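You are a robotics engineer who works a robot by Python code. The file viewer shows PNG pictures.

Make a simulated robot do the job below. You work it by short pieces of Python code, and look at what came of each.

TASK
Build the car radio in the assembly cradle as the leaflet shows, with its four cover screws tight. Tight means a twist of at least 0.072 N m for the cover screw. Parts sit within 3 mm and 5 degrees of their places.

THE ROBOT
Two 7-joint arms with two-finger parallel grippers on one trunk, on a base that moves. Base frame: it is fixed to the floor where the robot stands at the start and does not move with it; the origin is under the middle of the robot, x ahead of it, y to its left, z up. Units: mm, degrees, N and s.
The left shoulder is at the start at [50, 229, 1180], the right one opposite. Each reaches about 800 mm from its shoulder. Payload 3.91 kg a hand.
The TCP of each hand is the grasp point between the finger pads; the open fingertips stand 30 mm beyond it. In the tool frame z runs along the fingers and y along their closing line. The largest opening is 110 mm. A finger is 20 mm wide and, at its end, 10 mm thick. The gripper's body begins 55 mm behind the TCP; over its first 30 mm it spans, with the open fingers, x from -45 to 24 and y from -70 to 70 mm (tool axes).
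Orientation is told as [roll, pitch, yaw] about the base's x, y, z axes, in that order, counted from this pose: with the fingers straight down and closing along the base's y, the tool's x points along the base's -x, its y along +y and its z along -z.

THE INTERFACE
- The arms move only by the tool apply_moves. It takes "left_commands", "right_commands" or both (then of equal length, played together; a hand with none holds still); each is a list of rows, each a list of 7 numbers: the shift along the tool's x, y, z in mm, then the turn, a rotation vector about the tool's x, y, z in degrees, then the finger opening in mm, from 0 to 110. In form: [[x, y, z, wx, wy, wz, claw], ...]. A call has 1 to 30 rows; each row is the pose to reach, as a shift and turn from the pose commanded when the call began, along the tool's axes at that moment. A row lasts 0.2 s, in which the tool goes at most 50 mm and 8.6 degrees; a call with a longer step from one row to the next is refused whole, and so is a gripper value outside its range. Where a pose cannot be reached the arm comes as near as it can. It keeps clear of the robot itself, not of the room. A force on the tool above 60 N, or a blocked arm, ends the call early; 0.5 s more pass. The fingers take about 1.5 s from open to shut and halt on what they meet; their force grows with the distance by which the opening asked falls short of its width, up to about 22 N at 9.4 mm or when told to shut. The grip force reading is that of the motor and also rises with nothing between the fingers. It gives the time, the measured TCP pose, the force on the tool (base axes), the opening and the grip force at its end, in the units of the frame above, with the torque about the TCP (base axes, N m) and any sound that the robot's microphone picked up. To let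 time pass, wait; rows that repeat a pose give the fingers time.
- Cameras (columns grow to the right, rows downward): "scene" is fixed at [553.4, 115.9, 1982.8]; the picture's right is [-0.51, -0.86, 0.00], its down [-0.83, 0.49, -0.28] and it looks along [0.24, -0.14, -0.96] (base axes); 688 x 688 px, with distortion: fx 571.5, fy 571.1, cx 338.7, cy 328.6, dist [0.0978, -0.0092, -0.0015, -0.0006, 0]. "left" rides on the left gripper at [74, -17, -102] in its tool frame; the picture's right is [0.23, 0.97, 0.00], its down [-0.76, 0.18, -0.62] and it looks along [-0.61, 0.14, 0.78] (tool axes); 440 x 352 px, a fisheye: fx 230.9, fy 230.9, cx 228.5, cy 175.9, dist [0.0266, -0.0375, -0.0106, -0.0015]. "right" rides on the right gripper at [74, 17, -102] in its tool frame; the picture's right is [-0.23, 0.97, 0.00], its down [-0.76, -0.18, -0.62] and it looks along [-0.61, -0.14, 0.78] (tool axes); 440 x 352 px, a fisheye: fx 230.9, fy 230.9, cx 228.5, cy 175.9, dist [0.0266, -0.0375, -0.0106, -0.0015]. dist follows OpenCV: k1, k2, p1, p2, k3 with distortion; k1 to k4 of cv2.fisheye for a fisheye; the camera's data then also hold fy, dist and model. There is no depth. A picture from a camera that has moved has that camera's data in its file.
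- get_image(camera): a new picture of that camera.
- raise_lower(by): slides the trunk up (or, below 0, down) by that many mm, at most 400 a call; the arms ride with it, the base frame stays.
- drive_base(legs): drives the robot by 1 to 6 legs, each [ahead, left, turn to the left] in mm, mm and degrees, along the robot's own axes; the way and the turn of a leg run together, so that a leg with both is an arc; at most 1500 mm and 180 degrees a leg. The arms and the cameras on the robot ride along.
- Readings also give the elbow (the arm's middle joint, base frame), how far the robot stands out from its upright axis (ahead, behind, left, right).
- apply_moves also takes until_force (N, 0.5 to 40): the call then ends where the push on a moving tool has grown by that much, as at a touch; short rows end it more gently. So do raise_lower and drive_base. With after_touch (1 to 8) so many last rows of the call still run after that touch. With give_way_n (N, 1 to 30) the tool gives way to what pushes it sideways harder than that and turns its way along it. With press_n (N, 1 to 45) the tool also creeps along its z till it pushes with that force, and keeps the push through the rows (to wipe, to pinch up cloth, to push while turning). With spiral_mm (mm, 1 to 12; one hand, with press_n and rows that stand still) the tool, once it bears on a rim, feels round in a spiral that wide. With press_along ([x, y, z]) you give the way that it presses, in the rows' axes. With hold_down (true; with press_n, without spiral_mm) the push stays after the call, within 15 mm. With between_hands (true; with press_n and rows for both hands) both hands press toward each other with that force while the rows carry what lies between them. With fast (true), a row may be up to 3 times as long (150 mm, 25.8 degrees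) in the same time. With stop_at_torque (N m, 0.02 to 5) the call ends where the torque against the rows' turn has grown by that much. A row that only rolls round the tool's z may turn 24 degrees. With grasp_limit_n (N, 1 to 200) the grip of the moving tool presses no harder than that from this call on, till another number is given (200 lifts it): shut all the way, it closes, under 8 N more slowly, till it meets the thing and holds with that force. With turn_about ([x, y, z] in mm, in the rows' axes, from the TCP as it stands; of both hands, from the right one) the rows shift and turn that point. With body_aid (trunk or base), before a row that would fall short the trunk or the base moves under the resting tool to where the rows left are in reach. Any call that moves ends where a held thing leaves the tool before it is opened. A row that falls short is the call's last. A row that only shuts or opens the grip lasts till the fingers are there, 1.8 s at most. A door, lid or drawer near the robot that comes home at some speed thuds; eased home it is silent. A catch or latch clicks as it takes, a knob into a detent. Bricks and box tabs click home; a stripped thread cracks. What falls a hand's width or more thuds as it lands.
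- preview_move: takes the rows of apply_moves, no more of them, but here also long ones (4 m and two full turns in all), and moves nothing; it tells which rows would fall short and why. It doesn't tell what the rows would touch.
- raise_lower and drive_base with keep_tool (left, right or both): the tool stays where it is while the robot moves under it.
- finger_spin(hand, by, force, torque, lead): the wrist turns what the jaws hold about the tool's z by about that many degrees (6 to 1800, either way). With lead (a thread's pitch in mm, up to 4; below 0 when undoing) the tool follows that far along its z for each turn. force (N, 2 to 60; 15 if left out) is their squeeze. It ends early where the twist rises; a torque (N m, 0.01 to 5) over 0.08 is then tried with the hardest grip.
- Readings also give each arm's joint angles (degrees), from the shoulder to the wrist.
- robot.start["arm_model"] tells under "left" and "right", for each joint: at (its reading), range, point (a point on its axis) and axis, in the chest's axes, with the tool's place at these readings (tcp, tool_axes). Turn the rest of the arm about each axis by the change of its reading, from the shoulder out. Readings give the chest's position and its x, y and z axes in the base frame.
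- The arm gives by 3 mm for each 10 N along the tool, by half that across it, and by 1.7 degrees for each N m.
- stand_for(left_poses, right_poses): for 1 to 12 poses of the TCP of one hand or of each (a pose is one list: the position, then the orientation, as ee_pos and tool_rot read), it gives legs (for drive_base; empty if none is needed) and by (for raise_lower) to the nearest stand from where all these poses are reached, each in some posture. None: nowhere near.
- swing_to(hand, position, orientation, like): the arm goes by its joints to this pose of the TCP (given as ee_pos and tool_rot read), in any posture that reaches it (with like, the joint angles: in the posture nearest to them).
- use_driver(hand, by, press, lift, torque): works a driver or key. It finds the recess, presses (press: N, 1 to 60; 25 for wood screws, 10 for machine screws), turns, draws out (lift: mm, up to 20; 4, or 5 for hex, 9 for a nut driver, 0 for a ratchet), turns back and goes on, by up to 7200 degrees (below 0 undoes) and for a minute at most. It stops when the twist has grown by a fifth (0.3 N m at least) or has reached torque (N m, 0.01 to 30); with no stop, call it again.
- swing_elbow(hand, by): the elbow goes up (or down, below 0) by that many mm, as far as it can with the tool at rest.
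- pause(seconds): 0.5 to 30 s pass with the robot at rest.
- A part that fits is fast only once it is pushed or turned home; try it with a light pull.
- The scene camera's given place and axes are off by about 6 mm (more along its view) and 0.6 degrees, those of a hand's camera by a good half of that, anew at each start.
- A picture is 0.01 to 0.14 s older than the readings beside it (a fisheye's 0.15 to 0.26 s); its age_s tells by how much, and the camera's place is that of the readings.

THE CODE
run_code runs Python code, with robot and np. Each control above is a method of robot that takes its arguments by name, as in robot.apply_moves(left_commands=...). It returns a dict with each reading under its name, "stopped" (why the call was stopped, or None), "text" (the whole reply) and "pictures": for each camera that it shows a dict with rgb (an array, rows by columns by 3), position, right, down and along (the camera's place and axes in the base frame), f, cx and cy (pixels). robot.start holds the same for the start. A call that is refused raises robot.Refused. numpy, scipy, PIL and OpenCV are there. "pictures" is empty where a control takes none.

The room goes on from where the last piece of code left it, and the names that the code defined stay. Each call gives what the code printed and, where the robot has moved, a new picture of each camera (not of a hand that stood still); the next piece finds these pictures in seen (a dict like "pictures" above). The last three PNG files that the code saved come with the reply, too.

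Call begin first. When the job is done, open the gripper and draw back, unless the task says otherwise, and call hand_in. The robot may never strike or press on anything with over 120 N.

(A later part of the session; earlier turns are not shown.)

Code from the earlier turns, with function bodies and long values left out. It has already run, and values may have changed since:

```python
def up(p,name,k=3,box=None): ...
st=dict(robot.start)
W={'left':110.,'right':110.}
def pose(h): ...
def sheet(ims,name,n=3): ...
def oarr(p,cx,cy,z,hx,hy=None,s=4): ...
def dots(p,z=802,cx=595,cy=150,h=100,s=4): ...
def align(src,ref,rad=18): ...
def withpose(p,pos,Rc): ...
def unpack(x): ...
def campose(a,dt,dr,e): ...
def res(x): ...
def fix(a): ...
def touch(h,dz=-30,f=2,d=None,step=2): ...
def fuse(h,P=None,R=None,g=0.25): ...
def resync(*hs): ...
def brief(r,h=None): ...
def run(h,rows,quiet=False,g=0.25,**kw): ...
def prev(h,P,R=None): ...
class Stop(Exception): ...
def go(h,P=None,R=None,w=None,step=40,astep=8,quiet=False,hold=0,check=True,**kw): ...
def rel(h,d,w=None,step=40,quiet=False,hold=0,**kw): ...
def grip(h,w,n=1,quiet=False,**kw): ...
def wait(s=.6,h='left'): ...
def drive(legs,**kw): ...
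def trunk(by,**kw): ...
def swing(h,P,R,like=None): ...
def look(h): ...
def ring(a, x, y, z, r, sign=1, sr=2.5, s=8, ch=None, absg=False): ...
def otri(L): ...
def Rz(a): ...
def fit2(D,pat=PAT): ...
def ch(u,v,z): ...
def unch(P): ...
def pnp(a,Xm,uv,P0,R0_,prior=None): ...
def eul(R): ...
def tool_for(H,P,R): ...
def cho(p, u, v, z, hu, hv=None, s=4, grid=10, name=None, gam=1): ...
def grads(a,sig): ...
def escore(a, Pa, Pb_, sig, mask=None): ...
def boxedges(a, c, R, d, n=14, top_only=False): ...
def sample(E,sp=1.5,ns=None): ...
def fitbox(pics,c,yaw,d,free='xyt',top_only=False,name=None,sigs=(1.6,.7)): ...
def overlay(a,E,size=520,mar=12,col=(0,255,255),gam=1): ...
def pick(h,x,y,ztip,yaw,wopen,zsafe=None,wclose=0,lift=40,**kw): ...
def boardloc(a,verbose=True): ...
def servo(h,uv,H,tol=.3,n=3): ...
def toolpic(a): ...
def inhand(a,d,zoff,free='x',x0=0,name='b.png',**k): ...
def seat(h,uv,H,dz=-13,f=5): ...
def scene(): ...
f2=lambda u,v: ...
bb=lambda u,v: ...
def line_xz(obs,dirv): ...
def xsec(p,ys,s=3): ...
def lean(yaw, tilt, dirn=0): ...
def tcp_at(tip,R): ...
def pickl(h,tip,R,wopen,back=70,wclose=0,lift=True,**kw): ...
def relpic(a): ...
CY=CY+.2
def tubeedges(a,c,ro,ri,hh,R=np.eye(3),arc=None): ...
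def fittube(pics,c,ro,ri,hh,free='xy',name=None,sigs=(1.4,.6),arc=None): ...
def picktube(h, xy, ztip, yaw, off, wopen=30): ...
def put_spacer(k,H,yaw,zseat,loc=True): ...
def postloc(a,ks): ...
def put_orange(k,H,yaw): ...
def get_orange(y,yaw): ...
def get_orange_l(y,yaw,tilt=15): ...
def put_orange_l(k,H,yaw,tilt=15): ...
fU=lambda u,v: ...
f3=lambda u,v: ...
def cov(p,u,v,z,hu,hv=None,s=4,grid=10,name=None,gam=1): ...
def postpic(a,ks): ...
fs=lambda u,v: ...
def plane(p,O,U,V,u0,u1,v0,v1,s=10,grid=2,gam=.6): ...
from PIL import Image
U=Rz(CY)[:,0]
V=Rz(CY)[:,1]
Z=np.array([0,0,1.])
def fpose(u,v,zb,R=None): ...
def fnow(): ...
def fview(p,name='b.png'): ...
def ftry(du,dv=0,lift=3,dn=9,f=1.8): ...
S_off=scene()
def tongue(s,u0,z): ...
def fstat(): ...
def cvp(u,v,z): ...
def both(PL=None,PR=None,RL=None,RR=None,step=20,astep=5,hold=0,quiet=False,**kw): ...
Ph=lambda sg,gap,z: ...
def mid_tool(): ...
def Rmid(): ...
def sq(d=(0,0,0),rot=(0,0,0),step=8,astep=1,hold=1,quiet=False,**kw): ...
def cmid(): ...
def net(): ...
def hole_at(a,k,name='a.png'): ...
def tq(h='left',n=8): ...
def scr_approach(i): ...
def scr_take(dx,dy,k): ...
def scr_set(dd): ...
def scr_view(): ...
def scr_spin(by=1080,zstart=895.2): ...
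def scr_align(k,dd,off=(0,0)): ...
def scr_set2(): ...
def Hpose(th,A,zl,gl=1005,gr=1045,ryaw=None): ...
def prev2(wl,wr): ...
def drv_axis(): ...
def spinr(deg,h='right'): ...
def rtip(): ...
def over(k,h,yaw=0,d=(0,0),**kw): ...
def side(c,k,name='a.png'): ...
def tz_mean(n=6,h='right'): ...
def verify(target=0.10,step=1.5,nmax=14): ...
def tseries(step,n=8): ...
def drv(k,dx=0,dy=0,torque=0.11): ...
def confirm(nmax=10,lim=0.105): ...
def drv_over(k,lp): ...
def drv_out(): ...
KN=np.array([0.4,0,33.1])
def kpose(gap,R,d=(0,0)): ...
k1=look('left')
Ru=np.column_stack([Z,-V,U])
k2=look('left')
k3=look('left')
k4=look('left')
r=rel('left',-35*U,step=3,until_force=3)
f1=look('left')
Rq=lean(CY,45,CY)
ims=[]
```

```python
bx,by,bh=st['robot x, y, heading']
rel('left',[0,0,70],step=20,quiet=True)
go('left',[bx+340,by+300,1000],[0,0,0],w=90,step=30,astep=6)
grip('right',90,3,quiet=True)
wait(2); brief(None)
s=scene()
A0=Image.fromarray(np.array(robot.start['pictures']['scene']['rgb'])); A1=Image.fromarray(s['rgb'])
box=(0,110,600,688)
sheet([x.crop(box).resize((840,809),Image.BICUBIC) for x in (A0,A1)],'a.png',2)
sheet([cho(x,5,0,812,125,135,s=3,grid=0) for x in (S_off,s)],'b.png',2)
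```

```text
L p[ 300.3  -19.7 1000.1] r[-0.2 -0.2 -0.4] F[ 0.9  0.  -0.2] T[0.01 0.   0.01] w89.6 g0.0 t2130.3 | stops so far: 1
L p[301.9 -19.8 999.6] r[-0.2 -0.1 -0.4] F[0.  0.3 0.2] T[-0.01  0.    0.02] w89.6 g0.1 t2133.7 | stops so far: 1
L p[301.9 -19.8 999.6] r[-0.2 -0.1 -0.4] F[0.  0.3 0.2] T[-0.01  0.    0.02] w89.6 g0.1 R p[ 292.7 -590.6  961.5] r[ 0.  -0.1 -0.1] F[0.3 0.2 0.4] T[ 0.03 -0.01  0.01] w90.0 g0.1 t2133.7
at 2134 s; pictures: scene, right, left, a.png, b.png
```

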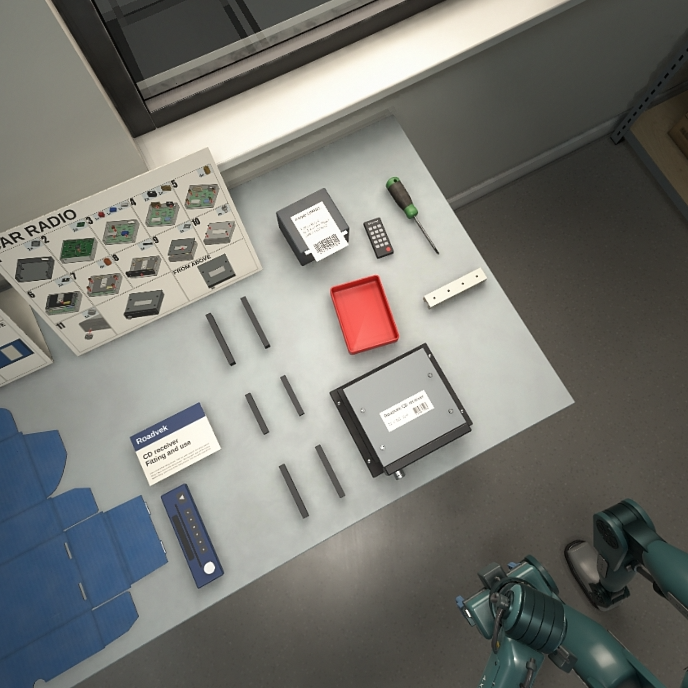

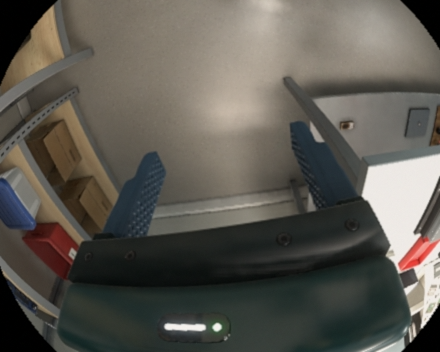

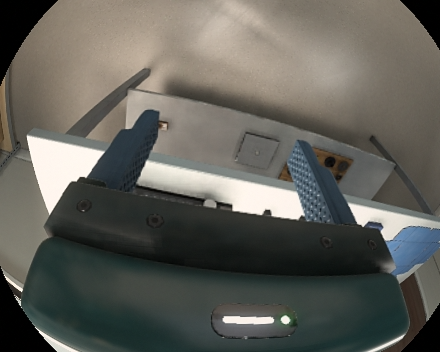

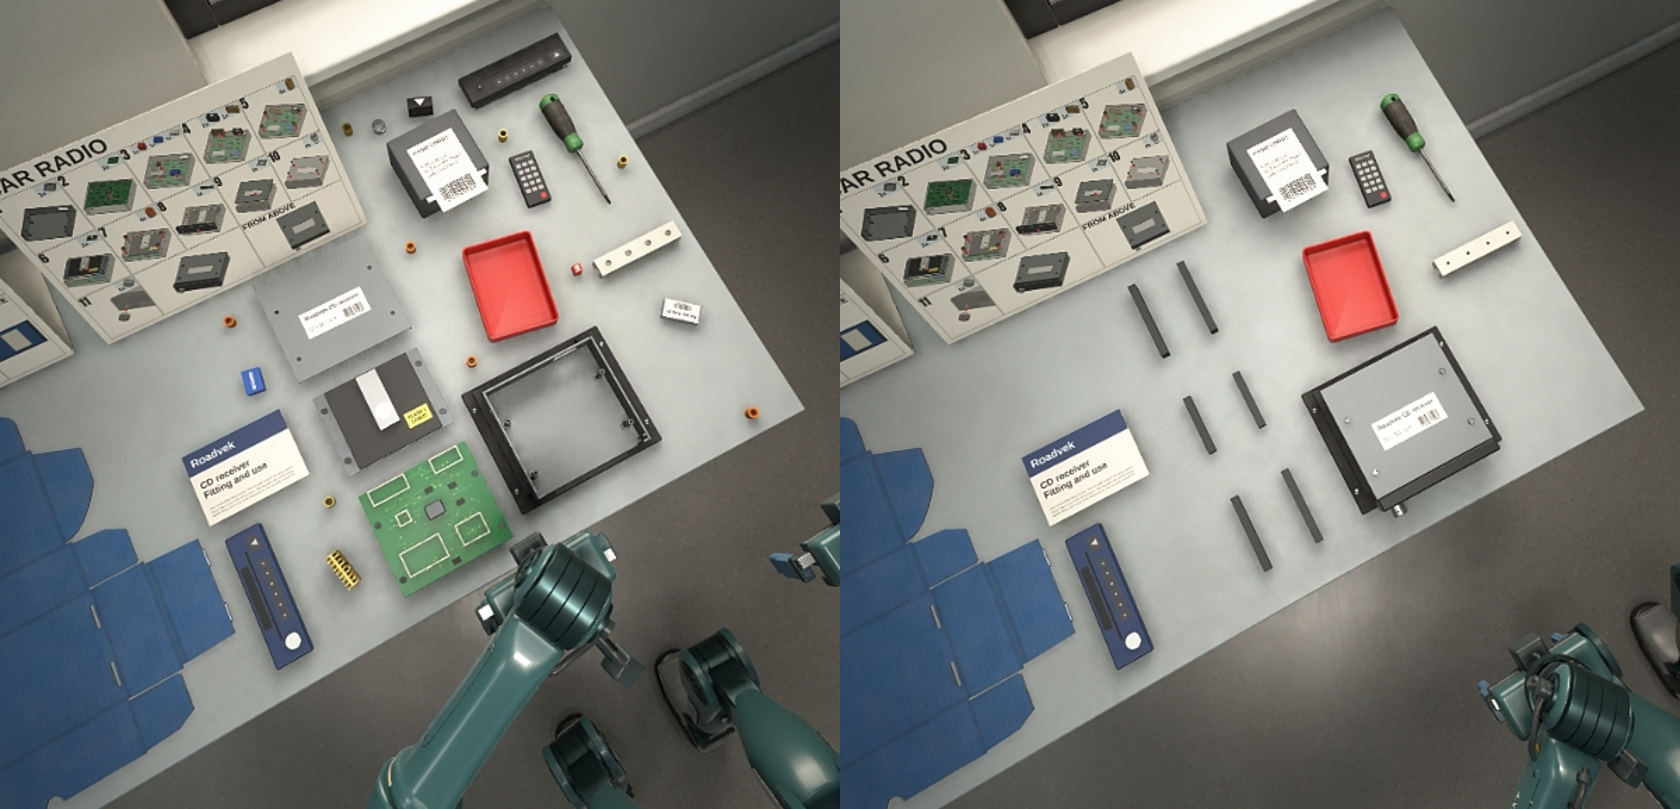

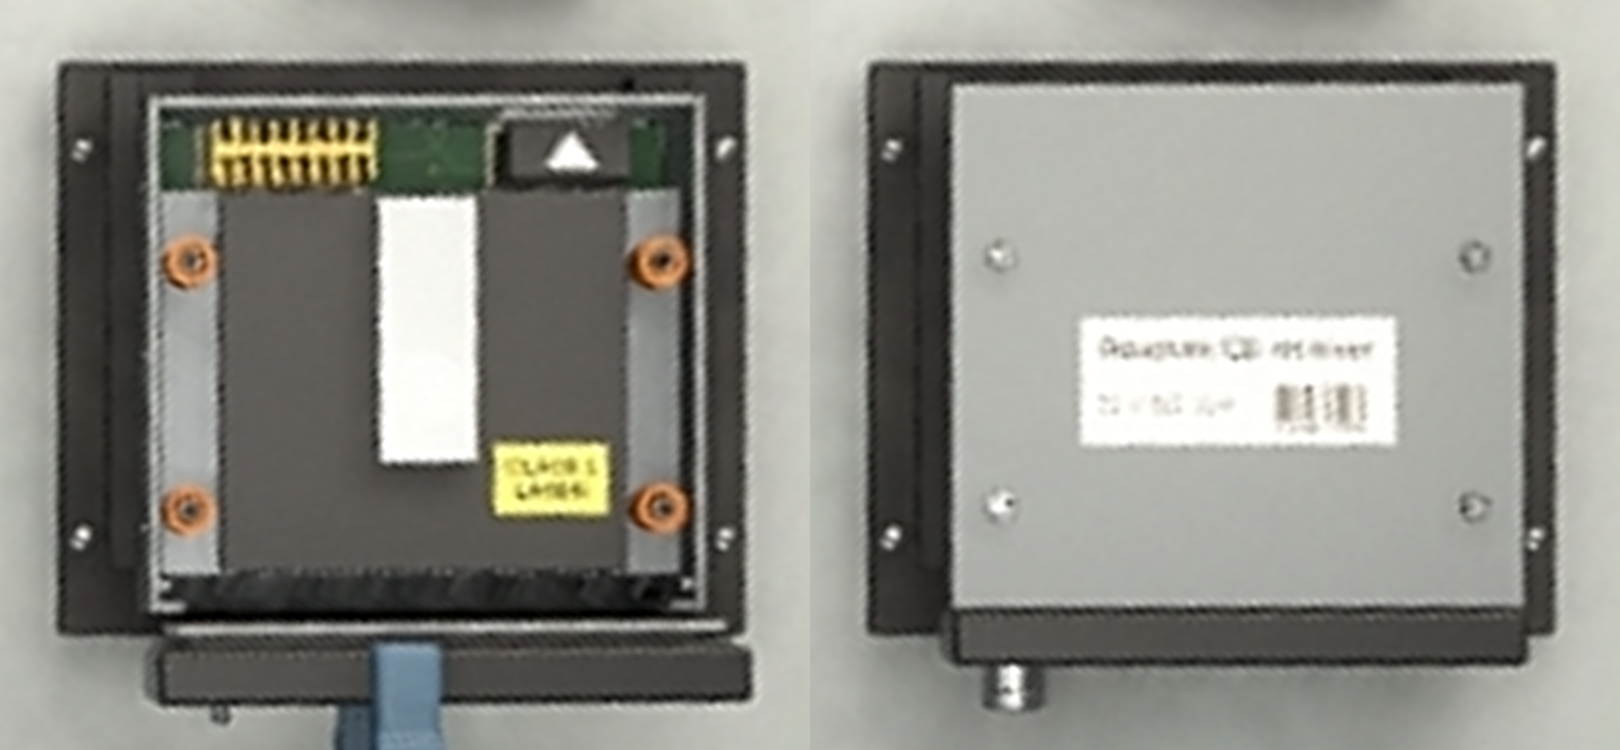

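Request:
hand_in()

```text
Handed in.
```

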